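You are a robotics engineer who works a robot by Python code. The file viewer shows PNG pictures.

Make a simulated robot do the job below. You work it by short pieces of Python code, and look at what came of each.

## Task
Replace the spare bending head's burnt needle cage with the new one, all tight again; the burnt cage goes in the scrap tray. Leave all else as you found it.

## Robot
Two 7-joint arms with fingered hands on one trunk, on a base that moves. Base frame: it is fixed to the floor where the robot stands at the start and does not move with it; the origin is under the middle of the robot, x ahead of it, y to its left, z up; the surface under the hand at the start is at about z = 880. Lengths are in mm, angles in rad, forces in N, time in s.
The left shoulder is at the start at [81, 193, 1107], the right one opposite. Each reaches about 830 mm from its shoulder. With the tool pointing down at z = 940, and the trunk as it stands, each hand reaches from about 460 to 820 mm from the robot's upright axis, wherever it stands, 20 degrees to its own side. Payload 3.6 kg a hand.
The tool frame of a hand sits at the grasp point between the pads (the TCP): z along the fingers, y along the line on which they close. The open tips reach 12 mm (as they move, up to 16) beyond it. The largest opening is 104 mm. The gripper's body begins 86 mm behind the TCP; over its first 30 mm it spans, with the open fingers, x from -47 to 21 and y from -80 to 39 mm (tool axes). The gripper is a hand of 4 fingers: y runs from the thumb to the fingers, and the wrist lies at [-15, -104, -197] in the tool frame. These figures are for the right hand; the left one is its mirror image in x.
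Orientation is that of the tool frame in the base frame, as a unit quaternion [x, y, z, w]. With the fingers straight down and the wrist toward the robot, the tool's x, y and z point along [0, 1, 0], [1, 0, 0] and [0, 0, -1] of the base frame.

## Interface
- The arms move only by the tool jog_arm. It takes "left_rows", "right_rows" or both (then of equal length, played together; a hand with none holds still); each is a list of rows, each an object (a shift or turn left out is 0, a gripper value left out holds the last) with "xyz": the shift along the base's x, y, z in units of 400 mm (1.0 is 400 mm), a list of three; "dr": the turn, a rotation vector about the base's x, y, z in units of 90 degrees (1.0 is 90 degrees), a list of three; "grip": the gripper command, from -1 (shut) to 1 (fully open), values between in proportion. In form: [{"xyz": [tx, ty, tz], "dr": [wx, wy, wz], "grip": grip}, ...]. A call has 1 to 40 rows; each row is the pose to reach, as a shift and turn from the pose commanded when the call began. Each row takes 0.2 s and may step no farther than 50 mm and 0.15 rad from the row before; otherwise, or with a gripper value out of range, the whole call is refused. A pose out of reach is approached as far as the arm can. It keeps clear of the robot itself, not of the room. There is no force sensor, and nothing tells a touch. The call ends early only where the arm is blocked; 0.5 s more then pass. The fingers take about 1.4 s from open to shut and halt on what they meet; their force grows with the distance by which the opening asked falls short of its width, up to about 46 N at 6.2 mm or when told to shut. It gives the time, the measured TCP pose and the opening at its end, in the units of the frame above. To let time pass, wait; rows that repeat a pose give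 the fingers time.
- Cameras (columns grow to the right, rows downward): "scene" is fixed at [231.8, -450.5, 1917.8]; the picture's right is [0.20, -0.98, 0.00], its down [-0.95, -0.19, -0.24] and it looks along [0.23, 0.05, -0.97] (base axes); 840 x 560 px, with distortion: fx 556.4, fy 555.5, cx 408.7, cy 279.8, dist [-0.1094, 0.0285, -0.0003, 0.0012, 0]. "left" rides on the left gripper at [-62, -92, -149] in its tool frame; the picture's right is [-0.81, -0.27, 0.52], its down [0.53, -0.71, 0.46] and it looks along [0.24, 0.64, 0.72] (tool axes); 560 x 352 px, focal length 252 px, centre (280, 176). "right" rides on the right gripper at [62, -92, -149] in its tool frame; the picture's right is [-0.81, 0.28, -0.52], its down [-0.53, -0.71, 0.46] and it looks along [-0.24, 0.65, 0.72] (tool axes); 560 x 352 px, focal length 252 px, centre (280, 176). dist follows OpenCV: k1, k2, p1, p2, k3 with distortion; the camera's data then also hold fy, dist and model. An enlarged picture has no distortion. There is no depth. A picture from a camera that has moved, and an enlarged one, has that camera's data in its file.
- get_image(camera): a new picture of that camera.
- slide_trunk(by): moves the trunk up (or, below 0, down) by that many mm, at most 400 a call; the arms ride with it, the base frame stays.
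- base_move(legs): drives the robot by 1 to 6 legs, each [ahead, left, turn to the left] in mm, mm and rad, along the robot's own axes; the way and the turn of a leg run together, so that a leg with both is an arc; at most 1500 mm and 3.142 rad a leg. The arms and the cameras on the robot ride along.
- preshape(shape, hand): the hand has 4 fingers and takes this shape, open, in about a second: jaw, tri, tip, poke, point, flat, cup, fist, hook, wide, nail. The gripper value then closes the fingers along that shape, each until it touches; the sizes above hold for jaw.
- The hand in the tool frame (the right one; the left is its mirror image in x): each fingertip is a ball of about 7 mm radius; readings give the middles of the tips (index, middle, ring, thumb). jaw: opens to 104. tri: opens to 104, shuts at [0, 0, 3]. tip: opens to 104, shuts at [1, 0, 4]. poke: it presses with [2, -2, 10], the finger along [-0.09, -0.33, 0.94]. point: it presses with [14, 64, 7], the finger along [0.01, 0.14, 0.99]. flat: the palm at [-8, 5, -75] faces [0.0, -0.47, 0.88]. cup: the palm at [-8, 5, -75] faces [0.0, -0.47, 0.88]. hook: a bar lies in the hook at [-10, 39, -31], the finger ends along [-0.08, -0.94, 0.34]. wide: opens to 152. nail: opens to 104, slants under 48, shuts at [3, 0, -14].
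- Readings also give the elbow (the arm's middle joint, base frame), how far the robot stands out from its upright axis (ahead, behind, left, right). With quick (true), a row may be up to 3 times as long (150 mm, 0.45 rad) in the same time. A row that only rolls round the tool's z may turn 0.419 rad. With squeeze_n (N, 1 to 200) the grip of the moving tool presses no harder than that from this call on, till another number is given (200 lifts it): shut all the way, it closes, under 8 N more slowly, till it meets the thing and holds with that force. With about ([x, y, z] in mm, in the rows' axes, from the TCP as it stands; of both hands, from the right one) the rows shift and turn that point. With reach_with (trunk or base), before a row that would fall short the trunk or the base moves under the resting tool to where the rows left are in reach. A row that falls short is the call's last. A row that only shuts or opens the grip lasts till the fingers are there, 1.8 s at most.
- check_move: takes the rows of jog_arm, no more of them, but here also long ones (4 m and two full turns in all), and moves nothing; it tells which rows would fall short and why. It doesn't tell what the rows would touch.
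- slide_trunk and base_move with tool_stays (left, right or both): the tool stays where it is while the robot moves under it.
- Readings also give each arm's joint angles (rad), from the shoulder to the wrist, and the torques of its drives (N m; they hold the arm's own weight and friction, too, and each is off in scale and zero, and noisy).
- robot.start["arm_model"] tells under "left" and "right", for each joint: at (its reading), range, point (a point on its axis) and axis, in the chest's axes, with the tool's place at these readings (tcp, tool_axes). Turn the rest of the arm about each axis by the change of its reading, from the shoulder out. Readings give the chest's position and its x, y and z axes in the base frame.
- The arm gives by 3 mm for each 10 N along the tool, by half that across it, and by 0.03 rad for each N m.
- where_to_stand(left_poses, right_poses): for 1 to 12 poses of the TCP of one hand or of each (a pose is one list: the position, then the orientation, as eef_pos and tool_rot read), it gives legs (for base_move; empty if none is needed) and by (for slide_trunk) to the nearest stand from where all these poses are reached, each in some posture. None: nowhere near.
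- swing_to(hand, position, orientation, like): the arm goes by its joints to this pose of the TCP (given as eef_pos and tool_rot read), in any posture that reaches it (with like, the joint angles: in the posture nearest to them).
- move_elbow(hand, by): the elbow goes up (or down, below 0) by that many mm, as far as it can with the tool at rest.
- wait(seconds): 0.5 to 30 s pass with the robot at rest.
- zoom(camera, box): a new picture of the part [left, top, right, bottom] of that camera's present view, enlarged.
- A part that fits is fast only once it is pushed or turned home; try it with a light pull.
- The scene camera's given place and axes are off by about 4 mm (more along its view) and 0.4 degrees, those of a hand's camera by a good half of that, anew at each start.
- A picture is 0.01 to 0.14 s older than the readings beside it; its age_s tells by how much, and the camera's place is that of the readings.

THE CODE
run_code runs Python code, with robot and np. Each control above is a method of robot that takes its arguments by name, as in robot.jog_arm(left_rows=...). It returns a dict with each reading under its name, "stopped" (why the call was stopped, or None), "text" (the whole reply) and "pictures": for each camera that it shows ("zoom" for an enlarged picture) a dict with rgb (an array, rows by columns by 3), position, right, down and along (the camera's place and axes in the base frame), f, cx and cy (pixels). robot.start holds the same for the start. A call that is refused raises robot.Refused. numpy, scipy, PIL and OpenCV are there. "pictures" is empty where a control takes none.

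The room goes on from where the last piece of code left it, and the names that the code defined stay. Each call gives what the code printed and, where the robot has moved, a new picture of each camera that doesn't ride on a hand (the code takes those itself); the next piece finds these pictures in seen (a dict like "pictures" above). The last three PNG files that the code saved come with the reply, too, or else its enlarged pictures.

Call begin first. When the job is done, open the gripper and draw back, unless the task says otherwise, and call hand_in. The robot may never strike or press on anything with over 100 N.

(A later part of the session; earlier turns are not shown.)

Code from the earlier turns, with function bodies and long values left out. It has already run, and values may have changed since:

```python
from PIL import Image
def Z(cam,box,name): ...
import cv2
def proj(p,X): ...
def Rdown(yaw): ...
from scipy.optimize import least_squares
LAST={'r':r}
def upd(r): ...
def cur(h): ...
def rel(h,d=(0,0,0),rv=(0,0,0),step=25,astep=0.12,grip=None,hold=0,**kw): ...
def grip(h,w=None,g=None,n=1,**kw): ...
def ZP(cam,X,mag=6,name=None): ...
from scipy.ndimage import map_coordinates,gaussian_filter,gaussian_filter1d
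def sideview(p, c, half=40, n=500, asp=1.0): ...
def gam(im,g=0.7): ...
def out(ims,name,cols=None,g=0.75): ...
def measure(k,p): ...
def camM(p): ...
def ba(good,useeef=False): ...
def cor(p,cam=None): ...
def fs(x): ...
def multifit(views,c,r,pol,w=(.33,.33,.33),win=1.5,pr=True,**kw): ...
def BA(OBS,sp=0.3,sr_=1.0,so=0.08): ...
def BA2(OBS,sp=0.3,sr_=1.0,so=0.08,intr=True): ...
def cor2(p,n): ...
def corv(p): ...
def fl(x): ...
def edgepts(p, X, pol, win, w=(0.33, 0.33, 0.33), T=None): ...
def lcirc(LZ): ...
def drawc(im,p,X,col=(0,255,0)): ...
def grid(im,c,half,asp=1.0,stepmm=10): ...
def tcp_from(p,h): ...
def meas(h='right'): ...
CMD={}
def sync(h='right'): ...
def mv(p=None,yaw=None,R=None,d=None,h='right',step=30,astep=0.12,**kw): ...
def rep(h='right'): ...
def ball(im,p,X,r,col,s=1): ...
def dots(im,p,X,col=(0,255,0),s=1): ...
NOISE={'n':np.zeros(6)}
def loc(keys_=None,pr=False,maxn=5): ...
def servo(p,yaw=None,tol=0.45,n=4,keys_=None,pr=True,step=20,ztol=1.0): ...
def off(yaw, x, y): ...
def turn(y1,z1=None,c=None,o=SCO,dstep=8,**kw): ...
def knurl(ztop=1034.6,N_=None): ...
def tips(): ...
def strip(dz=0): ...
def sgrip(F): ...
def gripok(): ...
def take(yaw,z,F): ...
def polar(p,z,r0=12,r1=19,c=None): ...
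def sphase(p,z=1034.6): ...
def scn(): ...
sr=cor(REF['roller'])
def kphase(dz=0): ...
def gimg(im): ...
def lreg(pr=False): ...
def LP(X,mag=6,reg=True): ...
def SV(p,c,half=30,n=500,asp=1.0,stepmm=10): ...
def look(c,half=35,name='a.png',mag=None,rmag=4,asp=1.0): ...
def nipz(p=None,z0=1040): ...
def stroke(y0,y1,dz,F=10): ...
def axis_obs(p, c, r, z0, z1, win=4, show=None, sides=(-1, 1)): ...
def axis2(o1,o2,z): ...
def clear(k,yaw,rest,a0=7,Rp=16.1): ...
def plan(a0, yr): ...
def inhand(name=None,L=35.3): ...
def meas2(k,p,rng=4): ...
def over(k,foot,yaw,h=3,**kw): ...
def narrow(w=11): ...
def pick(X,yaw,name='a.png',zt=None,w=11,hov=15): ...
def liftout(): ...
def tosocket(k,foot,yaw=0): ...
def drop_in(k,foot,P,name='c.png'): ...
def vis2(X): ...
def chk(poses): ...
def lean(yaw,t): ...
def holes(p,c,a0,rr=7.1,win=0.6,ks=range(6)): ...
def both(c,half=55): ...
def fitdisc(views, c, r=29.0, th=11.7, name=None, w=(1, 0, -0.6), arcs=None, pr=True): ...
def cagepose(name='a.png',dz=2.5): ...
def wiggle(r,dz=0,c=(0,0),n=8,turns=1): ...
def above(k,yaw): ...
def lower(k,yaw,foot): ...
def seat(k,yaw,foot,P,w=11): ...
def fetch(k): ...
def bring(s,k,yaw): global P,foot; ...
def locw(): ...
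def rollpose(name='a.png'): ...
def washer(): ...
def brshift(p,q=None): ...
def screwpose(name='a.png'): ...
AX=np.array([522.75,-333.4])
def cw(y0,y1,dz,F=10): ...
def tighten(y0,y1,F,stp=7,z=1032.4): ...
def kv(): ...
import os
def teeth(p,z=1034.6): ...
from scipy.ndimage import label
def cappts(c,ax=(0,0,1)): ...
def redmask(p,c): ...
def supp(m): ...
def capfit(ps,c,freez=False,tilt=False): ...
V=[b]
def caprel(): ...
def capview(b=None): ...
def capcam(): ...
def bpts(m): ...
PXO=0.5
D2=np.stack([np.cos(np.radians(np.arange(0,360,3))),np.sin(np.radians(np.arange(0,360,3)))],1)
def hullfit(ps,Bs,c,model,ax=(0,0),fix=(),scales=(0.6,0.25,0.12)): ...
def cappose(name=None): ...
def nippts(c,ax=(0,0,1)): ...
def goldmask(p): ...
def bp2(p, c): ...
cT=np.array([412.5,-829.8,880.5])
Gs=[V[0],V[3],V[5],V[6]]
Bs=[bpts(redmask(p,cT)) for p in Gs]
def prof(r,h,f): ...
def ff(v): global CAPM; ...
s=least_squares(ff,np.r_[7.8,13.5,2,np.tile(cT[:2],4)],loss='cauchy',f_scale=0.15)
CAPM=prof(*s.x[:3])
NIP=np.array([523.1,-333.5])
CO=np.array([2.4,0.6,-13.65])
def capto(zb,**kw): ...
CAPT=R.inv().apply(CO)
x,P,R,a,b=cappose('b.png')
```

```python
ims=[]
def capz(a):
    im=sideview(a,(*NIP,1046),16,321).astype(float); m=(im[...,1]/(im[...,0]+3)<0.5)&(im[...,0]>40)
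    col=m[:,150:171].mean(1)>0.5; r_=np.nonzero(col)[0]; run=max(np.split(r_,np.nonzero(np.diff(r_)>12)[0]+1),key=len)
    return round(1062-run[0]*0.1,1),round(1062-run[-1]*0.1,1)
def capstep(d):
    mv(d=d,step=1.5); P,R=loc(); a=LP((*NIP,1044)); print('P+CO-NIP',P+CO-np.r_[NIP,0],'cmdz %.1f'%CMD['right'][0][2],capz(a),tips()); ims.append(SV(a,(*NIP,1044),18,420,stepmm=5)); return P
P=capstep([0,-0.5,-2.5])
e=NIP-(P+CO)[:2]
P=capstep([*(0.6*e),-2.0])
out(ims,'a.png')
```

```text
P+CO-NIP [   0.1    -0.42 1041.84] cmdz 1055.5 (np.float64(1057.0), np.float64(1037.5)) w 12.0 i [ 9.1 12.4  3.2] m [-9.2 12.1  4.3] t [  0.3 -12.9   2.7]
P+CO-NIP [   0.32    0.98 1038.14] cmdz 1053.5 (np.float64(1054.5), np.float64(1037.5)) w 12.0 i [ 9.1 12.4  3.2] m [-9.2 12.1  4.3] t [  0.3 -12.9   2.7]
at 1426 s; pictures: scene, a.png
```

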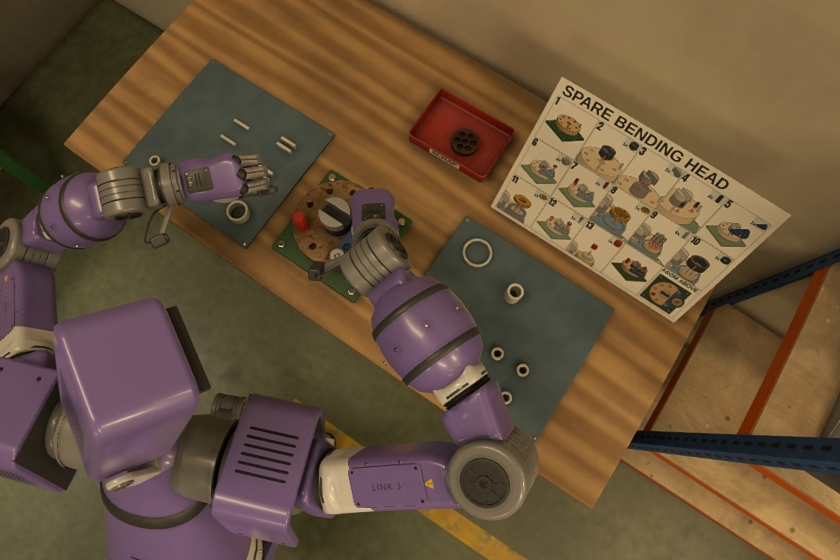

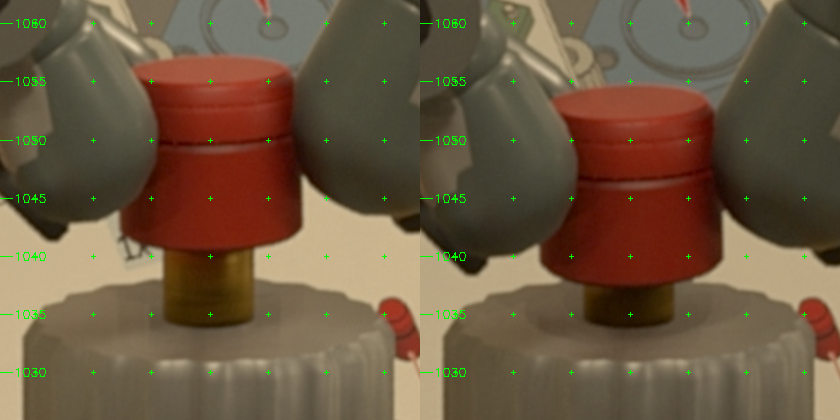

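```python
ims=[]
P=capstep([-0.1,-0.5,-2.0])
e=NIP-(P+CO)[:2]
P=capstep([*(0.5*e),-1.8])
out(ims,'a.png')
```

```text
P+CO-NIP [  -0.56    0.42 1037.68] cmdz 1051.5 (np.float64(1053.2), np.float64(1036.3)) w 12.0 i [ 9.1 12.4  3.2] m [-9.2 12.1  4.3] t [  0.3 -12.9   2.7]
P+CO-NIP [  -0.2     0.54 1035.61] cmdz 1049.7 (np.float64(1051.0), np.float64(1032.8)) w 12.0 i [ 9.1 12.4  3.2] m [-9.2 12.1  4.3] t [  0.3 -12.9   2.7]
at 1428 s; pictures: scene, a.png
```

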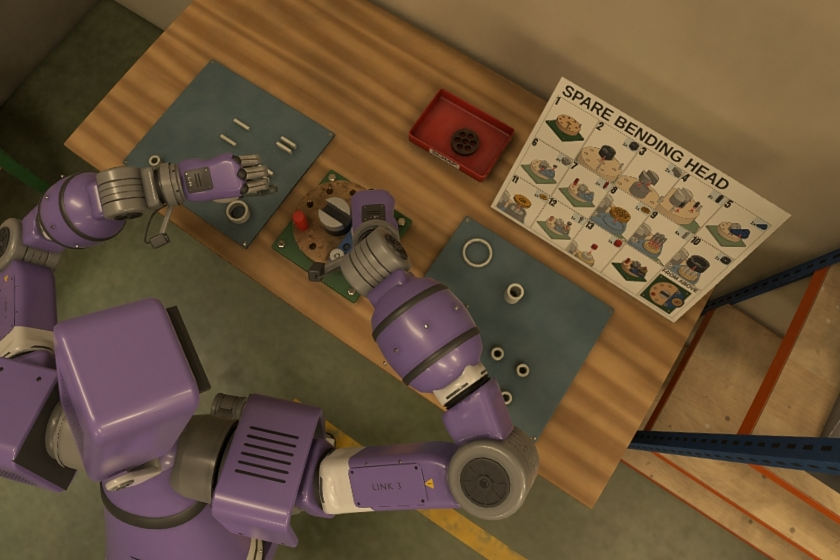

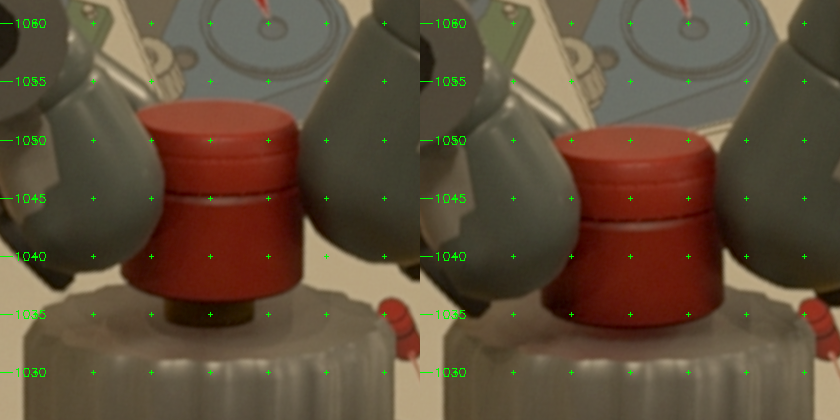

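```python
ims=[]
P=capstep([0,-0.2,-1.6])
P=capstep([0,0,-0.8])
grip('right',26,n=3); a=LP((*NIP,1044)); print(capz(a),tips()); ims.append(SV(a,(*NIP,1044),18,420,stepmm=5))
mv(d=[0,0,30],step=10); a=LP((*NIP,1044)); print(capz(a)); ims.append(SV(a,(*NIP,1044),18,420,stepmm=5)); a_new=a
out(ims,'a.png')
import json,glob
L_=[]
for f in sorted(glob.glob('pics/*.json'),key=lambda s:int(os.path.basename(s).split('_')[0]))[:260]:
    j=json.load(open(f))
    if 'position' in j and j['position'][2]<1300 and j['position'][1]>-120 and j['position'][0]>300: L_.append((os.path.basename(f),np.round(j['position']),round(j.get('f',0))))
print(L_[:40]); print(j)
```

```text
P+CO-NIP [  -0.04   -0.37 1034.4 ] cmdz 1048.1 (np.float64(1049.9), np.float64(1033.3)) w 12.0 i [ 9.1 12.4  3.2] m [-9.2 12.1  4.3] t [  0.3 -12.9   2.7]
P+CO-NIP [  -0.22    0.01 1034.26] cmdz 1047.3 (np.float64(1049.9), np.float64(1033.3)) w 12.0 i [ 9.1 12.4  3.2] m [-9.2 12.1  4.3] t [  0.3 -12.9   2.7]
(np.float64(1049.8), np.float64(1033.2)) w 27.1 i [ 9.1 19.8  4.3] m [-8.8 20.1  3.9] t [ -0.1 -20.6   2.6]
(np.float64(1049.9), np.float64(1033.2))
[('044_left.json', array([ 512.,    9., 1139.]), 252), ('045_zoom.json', array([ 512.,    9., 1139.]), 521), ('048_left.json', array([ 512.,    9., 1139.]), 252), ('050_zoom.json', array([ 512.,    9., 1139.]), 1258), ('051_zoom.json', array([ 512.,    9., 1139.]), 1007), ('053_zoom.json', array([ 512.,    9., 1139.]), 521), ('156_left.json', array([ 512.,    9., 1139.]), 252), ('159_left.json', array([ 512.,    9., 1139.]), 252), ('232_left.json', array([ 430.,  -37., 1112.]), 252), ('233_zoom.json', array([ 430.,  -37., 1112.]), 881), ('235_zoom.json', array([ 430.,  -37., 1112.]), 1511), ('236_zoom.json', array([ 430.,  -37., 1112.]), 1511), ('237_zoom.json', array([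 430.,  -37., 1112.]), 1511), ('238_zoom.json', array([ 430.,  -37., 1112.]), 1511), ('239_zoom.json', array([ 430.,  -37., 1112.]), 1511), ('240_zoom.json', array([ 430.,  -37., 1112.]), 1509), ('241_zoom.json', array([ 430.,  -37., 1112.]), 1509), ('245_left.json', array([ 430.,  -37., 1112.]), 252), ('251_zoom.json', array([ 430.,  -37., 1112.]), 1384), ('260_zoom.json', array([ 430.,  -36., 1112.]), 1509), ('267_zoom.json', array([ 430.,  -37., 1112.]), 1509), ('274_zoom.json', array([ 430.,  -37., 1112.]), 1509), ('292_zoom.json', array([ 430.,  -37., 1112.]), 1132), ('298_zoom.json', array([ 430.,  -37., 1112.]), 1133)]
{'position': [500.4, -223.5, 1209.1], 'right': [-0.3803, -0.7666, 0.5175], 'down': [-0.8811, 0.1303, -0.4546], 'along': [0.2811, -0.6288, -0.725], 'f': 1509.3, 'cx': 796.6, 'cy': -487.5, 'age_s': 0.018}
at 1431 s; pictures: scene, a.png
```

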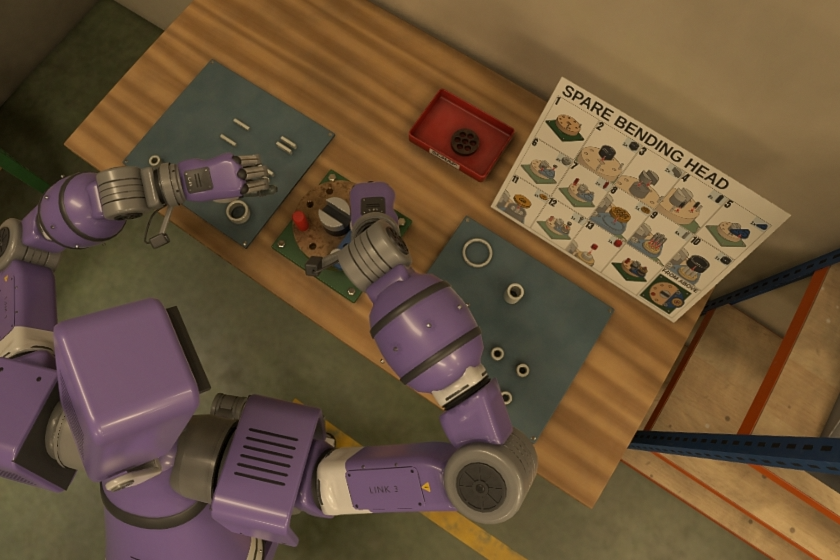

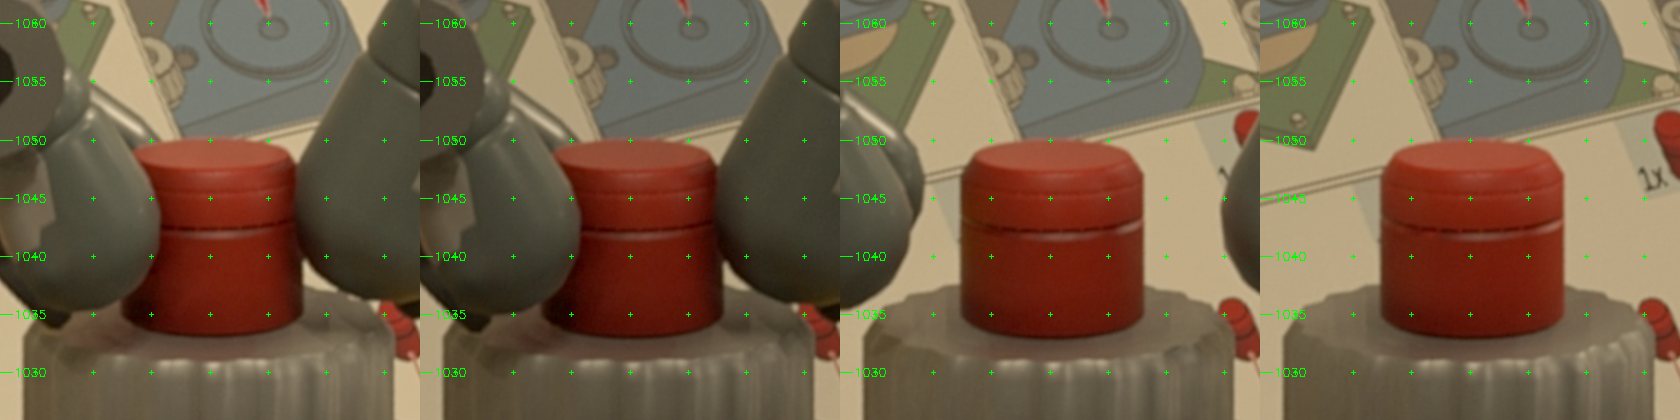

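```python
def loadp(n,cam='left'):
    j=json.load(open(f'pics/{n}_zoom.json')); j={k:(np.array(v) if isinstance(v,list) else v) for k,v in j.items()}; j['rgb']=np.array(Image.open(f'pics/{n}_zoom.png').convert('RGB')); j['cam']=cam; return j
ims=[]
for n in ('233','235','240','241','251','260','267'):
    q=cor(loadp(n)); ims.append(SV(q,(*NIP,1038),22,400,stepmm=5))
ims.append(SV(a_new,(*NIP,1038),22,400,stepmm=5))
out(ims,'a.png',4)
```

```text
at 1431 s; pictures: a.png
```

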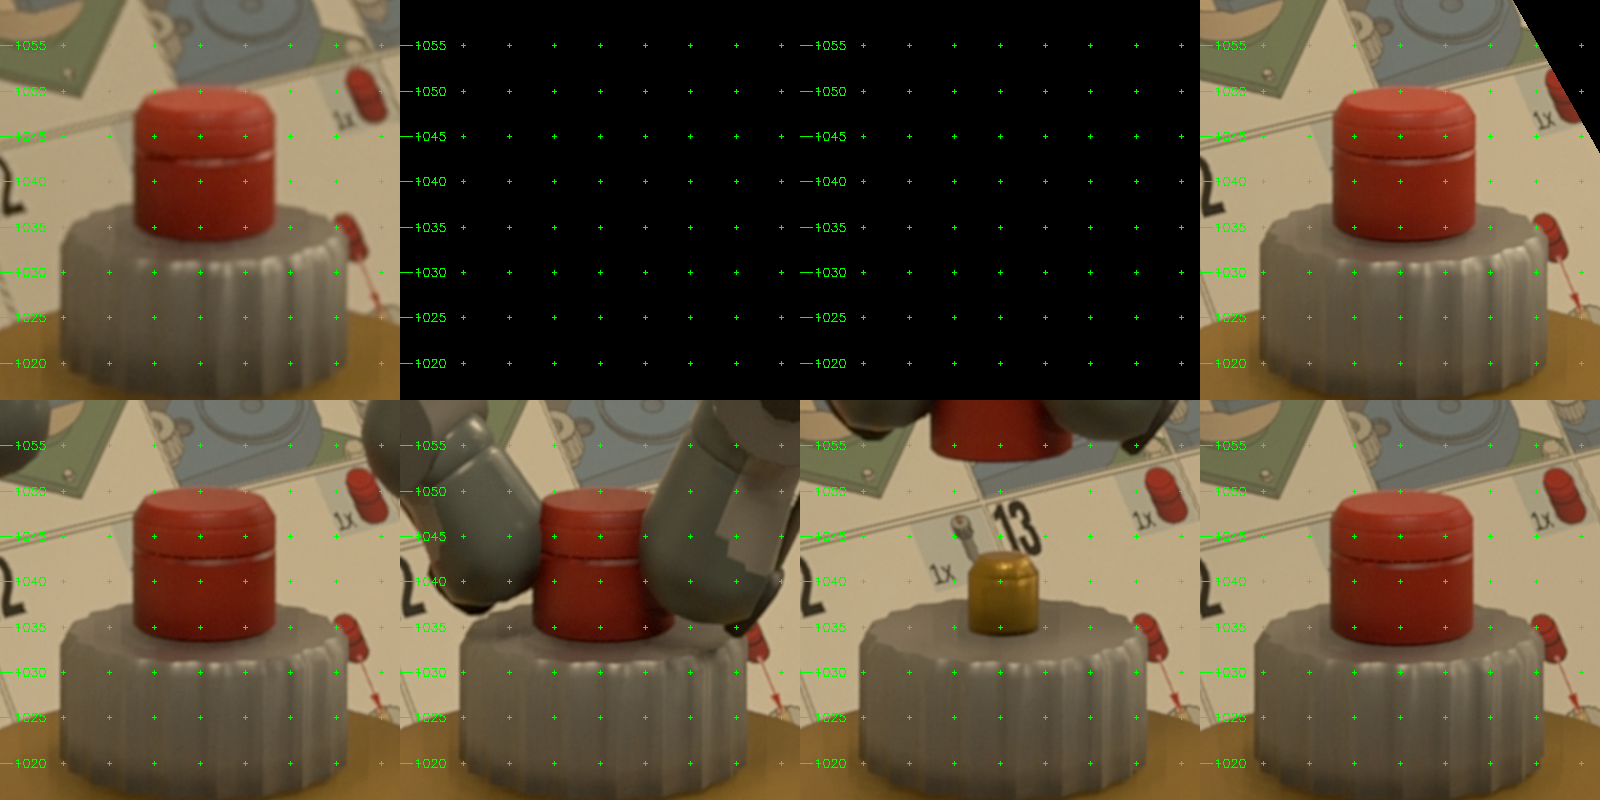

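```python
mv(np.r_[NIP,1095],15)
r=upd(robot.preshape(shape='poke',hand='right')); print(r['stopped'],tips())
servo(np.r_[NIP,1064]-off(15,2,-2),15,step=10,tol=0.7)
look((*NIP,1050),25)
```

```text
None w 0.2 i [1.5 3.  4.3] m [ -8.7  -3.6 -42.5] t [ 12.    0.7 -37.1]
servo [ 525.55 -334.91 1064.  ] err [-0.3   0.43  0.45] its 1 yaw 15.1 [ 0.03 -0.12] ['nutN', 'dowN'] res 0.06
at 1436 s; pictures: scene, a.png
```

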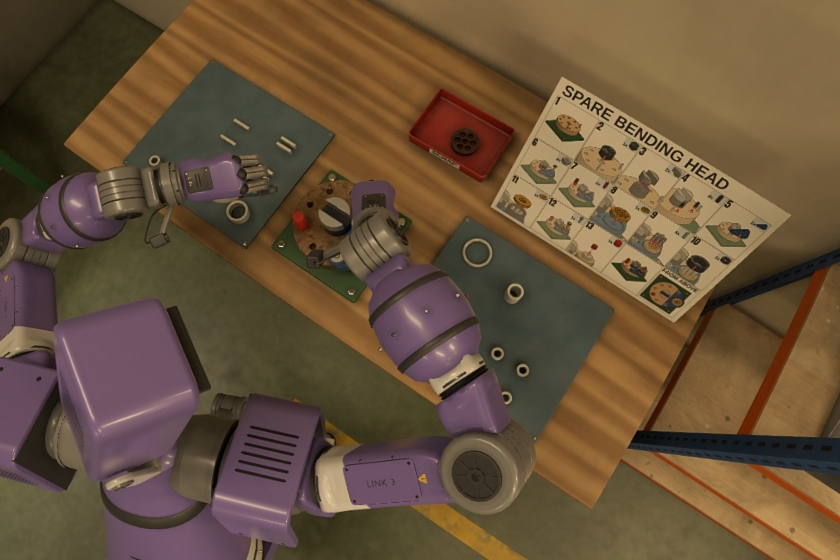

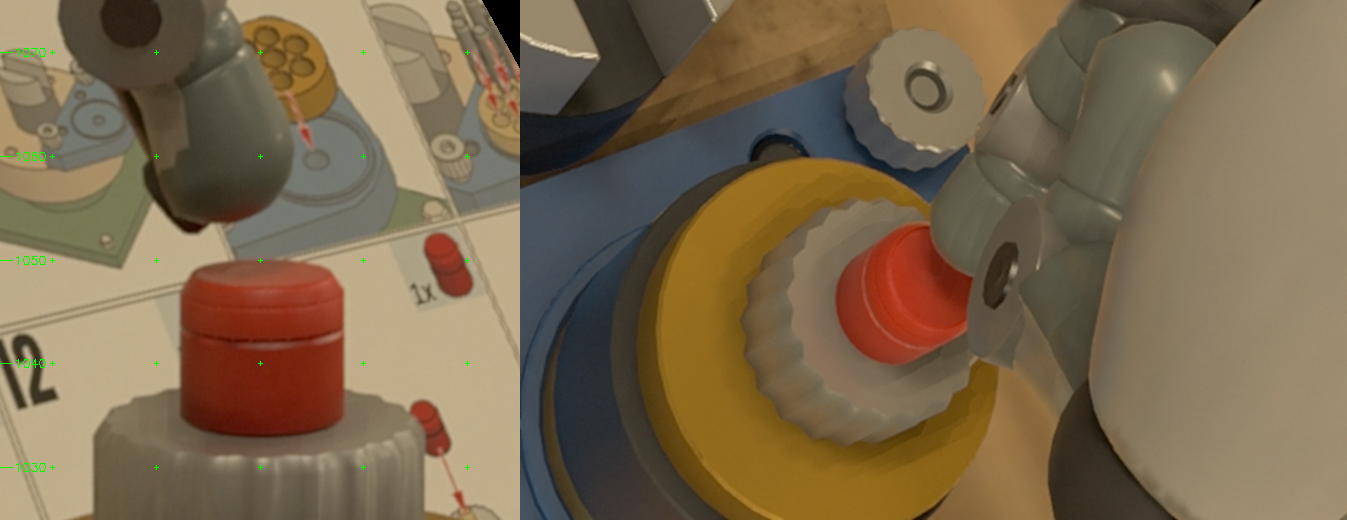

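```python
P,R=servo(np.r_[NIP,1063]-off(15,1.5,3.2),15,step=6,tol=0.7)
ims=[]
for dz in (-3.5,-2,-2):
    mv(d=[0,0,dz],step=1.5); P,R=loc(); a=LP((*NIP,1046)); print('P',P,'cmd',CMD['right'][0],capz(a),tips()); ims.append(SV(a,(*NIP,1046),20,400,stepmm=5))
upd(robot.wait(seconds=0.6))
mv(d=[0,0,25],step=8); a=LP((*NIP,1046)); print(capz(a)); ims.append(SV(a,(*NIP,1046),20,400,stepmm=5))
out(ims,'a.png')
```

```text
servo [ 520.4  -335.78 1063.  ] err [ 0.28 -0.45  0.31] its 1 yaw 15.0 [-0.   -0.18] ['nutN', 'dowN'] res 0.09
P [ 519.88 -336.9  1059.67] cmd [ 520.4  -335.78 1059.5 ] (np.float64(1048.9), np.float64(1033.2)) w 0.2 i [2.2 0.8 2.3] m [ -9.   -3.5 -47.1] t [  6.5  -2.8 -40.9]
P [ 520.   -336.46 1059.53] cmd [ 520.4  -335.78 1057.5 ] (np.float64(1048.6), np.float64(1033.2)) w 0.2 i [2.2 0.8 2.3] m [ -9.   -3.5 -47.1] t [  6.5  -2.8 -40.9]
P [ 520.59 -336.27 1059.23] cmd [ 520.4  -335.78 1055.5 ] (np.float64(1048.6), np.float64(1033.2)) w 0.2 i [2.2 0.1 3.4] m [ -9.   -3.5 -47.1] t [  6.5  -2.8 -40.9]
(np.float64(1049.9), np.float64(1032.9))
at 1441 s; pictures: scene, a.png
```

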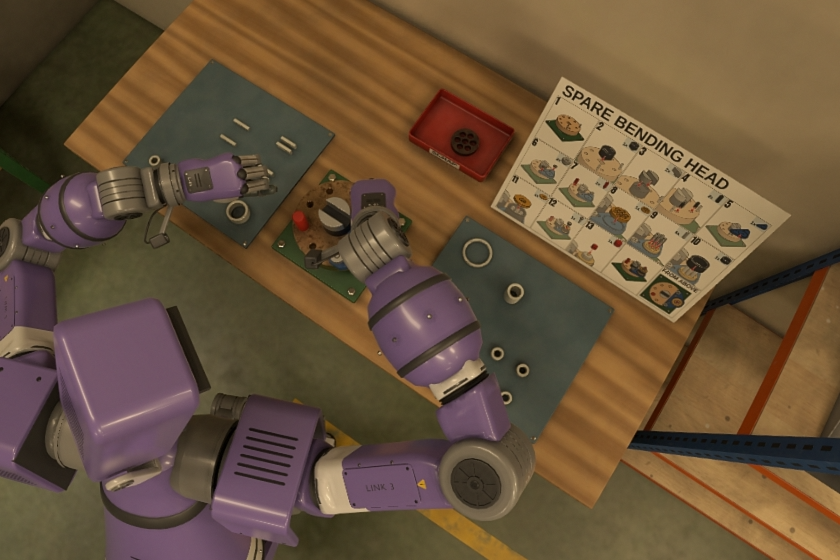

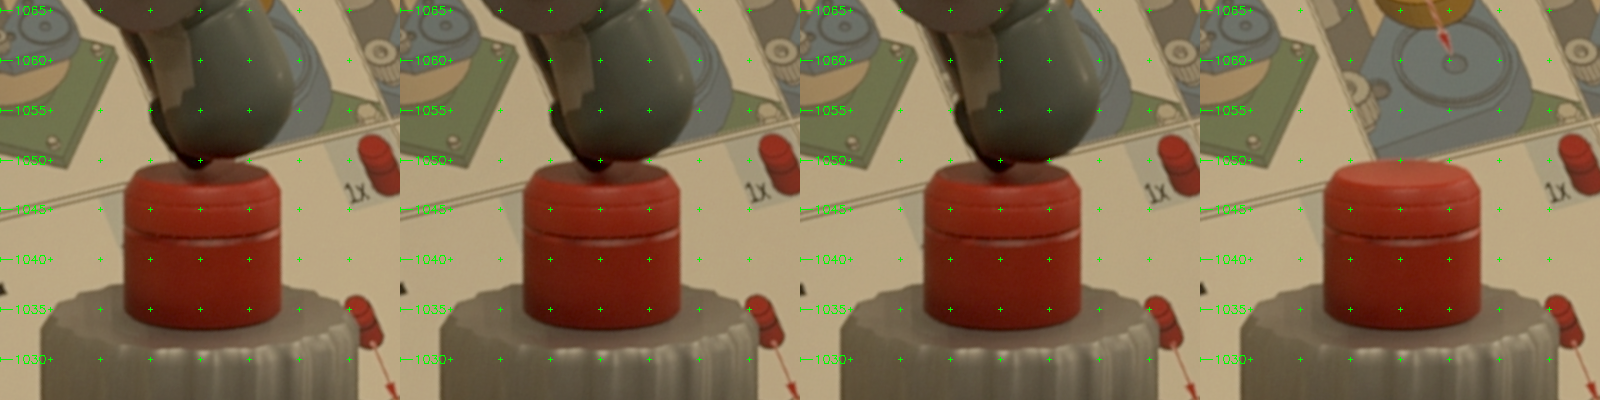

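```python
mv(d=[0,0,40]); mv((430,-520,1120),0)
r=upd(robot.preshape(shape='jaw',hand='right')); grip('right',g=1,n=2,squeeze_n=200); print(tips())
old=cor(loadp('233')); new=LP((*NIP,1000),3.5)
pn=scn()
A=[SV(old,(*NIP,1000),60,560),SV(new,(*NIP,1000),60,560)]
out(A,'a.png')
out([np.array(sr['rgb']),np.array(pn['rgb'])],'b.png')
S0=np.array(Image.open('pics/000_scene.png').convert('RGB')); S1=np.array(robot.get_image(camera='scene')['pictures']['scene']['rgb'])
out([S0,S1],'c.png',g=0.85)
```

```text
w 96.6 i [ 5.4 58.4  2.8] m [-11.8  58.8   4.2] t [ -0.2 -58.9   0.9]
at 1447 s; pictures: scene, a.png, b.png, c.png
```

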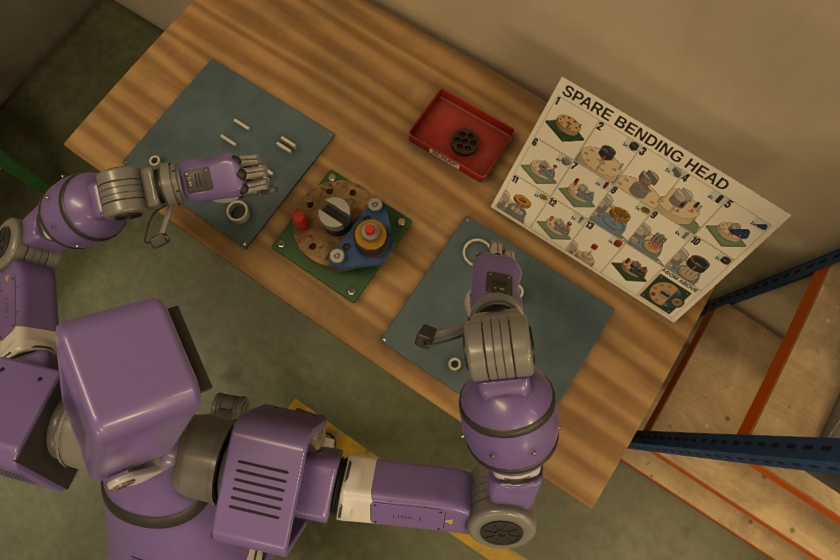

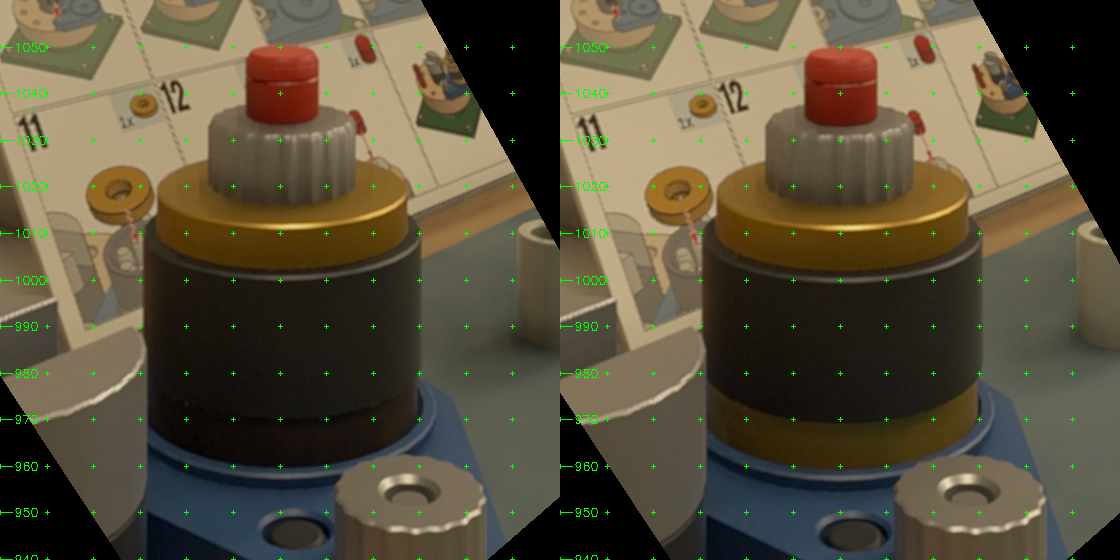

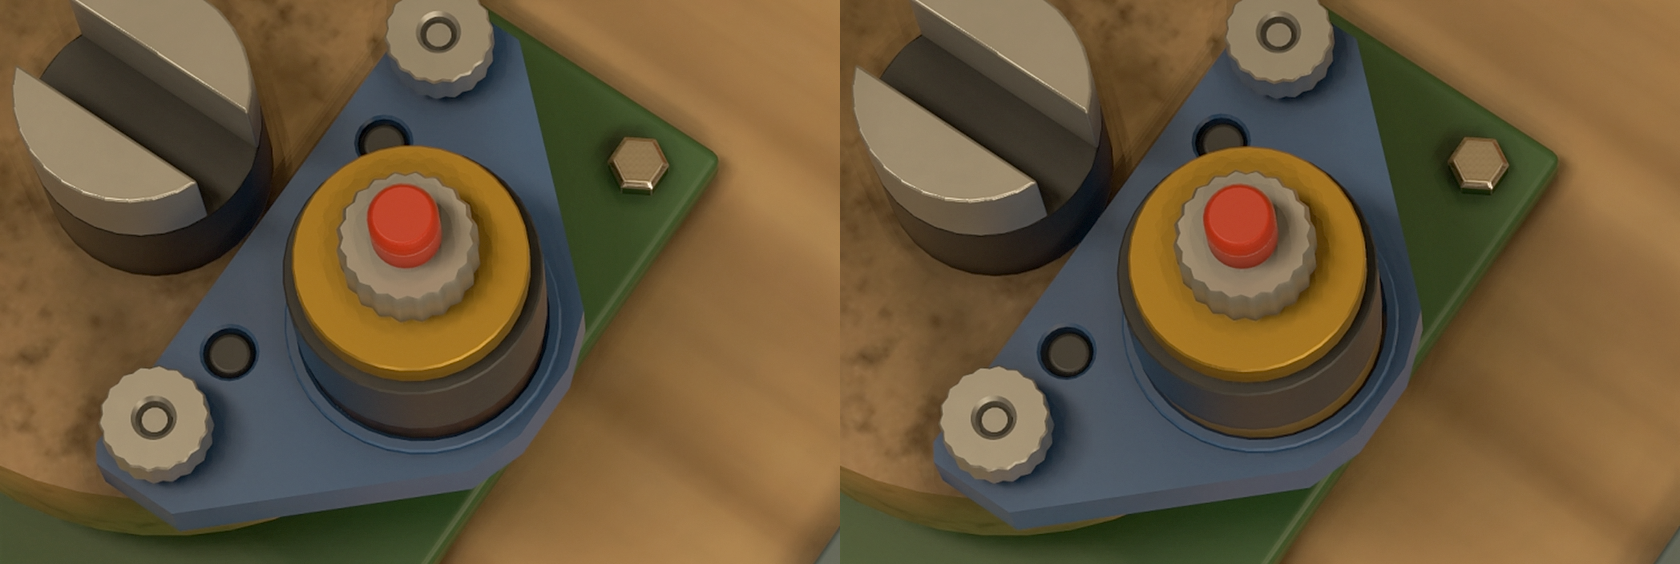

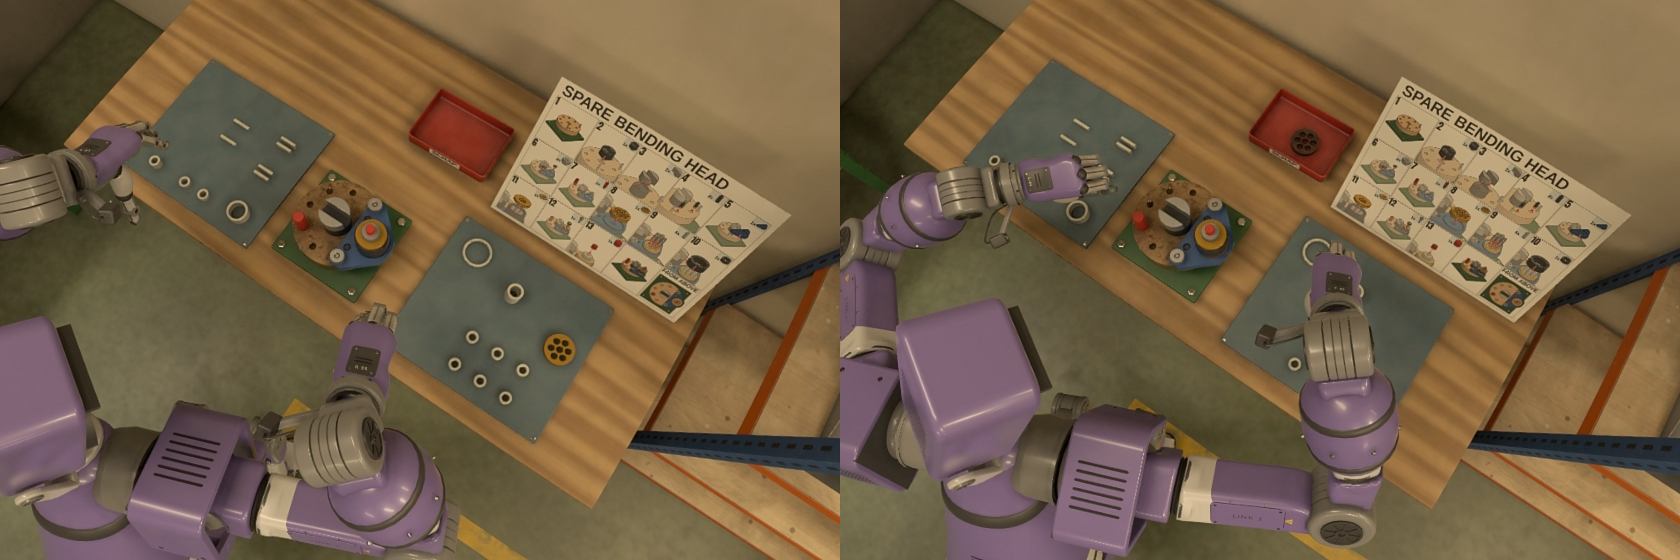

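```python
print(CMD.get('left'),cur('left'))
d=np.array([-90,200,30.])
print(robot.check_move(left_rows=[{'xyz':list(d/2/400)},{'xyz':list(d/400)}])['text'].split('\n')[0])
r=rel('left',d,step=25); print(r['stopped'],cur('left')[0])
r=upd(robot.preshape(shape='jaw',hand='left')); print(r['stopped'],r['left_width'])
print(chk([((300,-560,1130),Rdown(-10))]))
mv((300,-560,1130),-10)
upd(robot.wait(seconds=2))
S1=np.array(robot.get_image(camera='scene')['pictures']['scene']['rgb']); out([S0,S1],'c.png',g=0.85)
Z('scene',[260,80,530,310],'z.png'); print(LAST['r']['right_width'],LAST['r']['left_width'])
```

```text
[array([ 563.16, -165.07, 1096.12]), Rotation.from_matrix(array([[ 0.84,  0.  ,  0.54],
                            [ 0.34, -0.79, -0.51],
                            [ 0.43,  0.61, -0.66]]))] (array([ 562.8, -165.6, 1095.1]), Rotation.from_matrix(array([[ 0.84,  0.01,  0.55],
                            [ 0.34, -0.79, -0.51],
                            [ 0.43,  0.61, -0.66]])))
every row is in reach
None [ 470.4   34.7 1126.6]
None 91.7
every row is in reach
96.6 98.8
at 1457 s; pictures: scene, c.png, z.png
```

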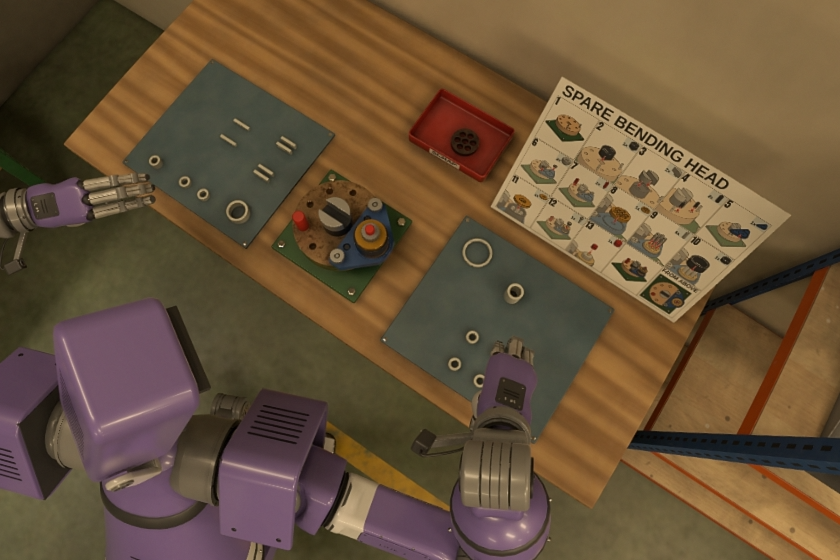

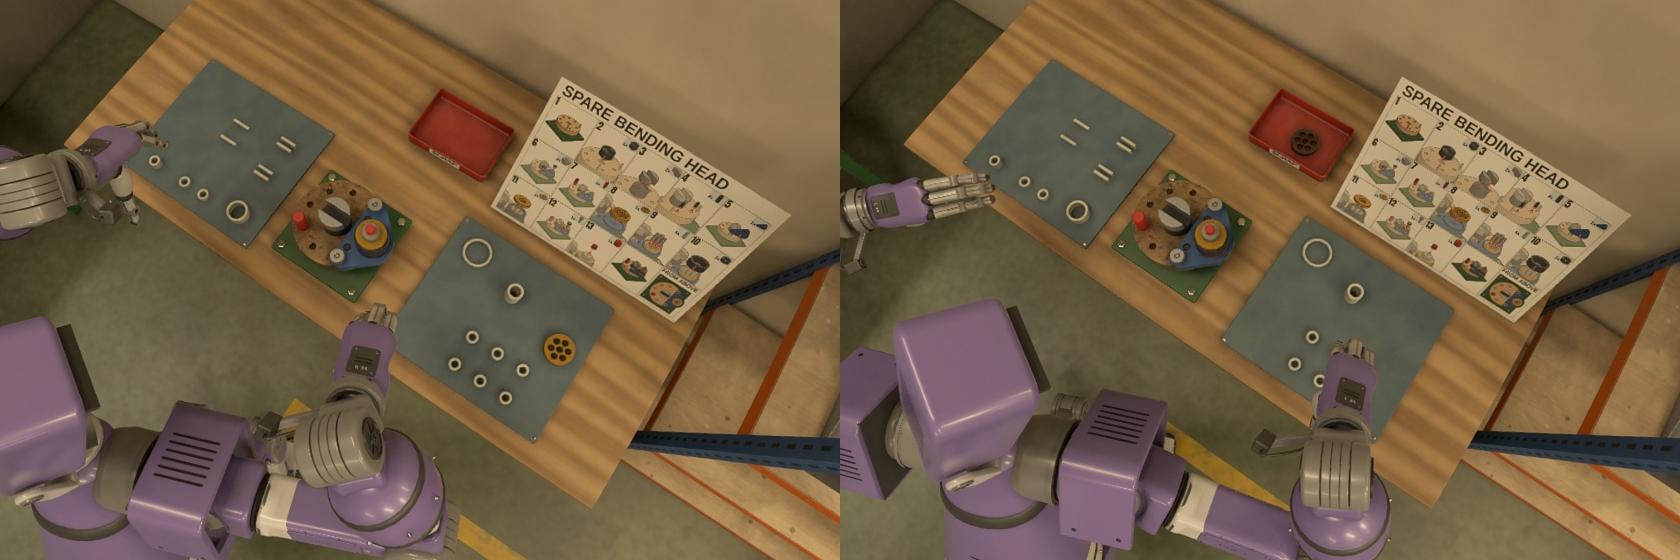

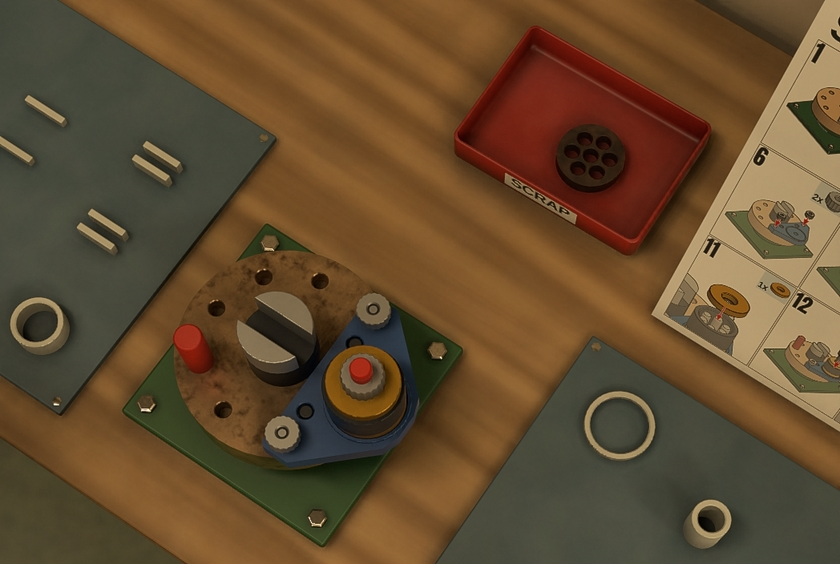

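Request:
hand_in()

```text
Handed in.
```

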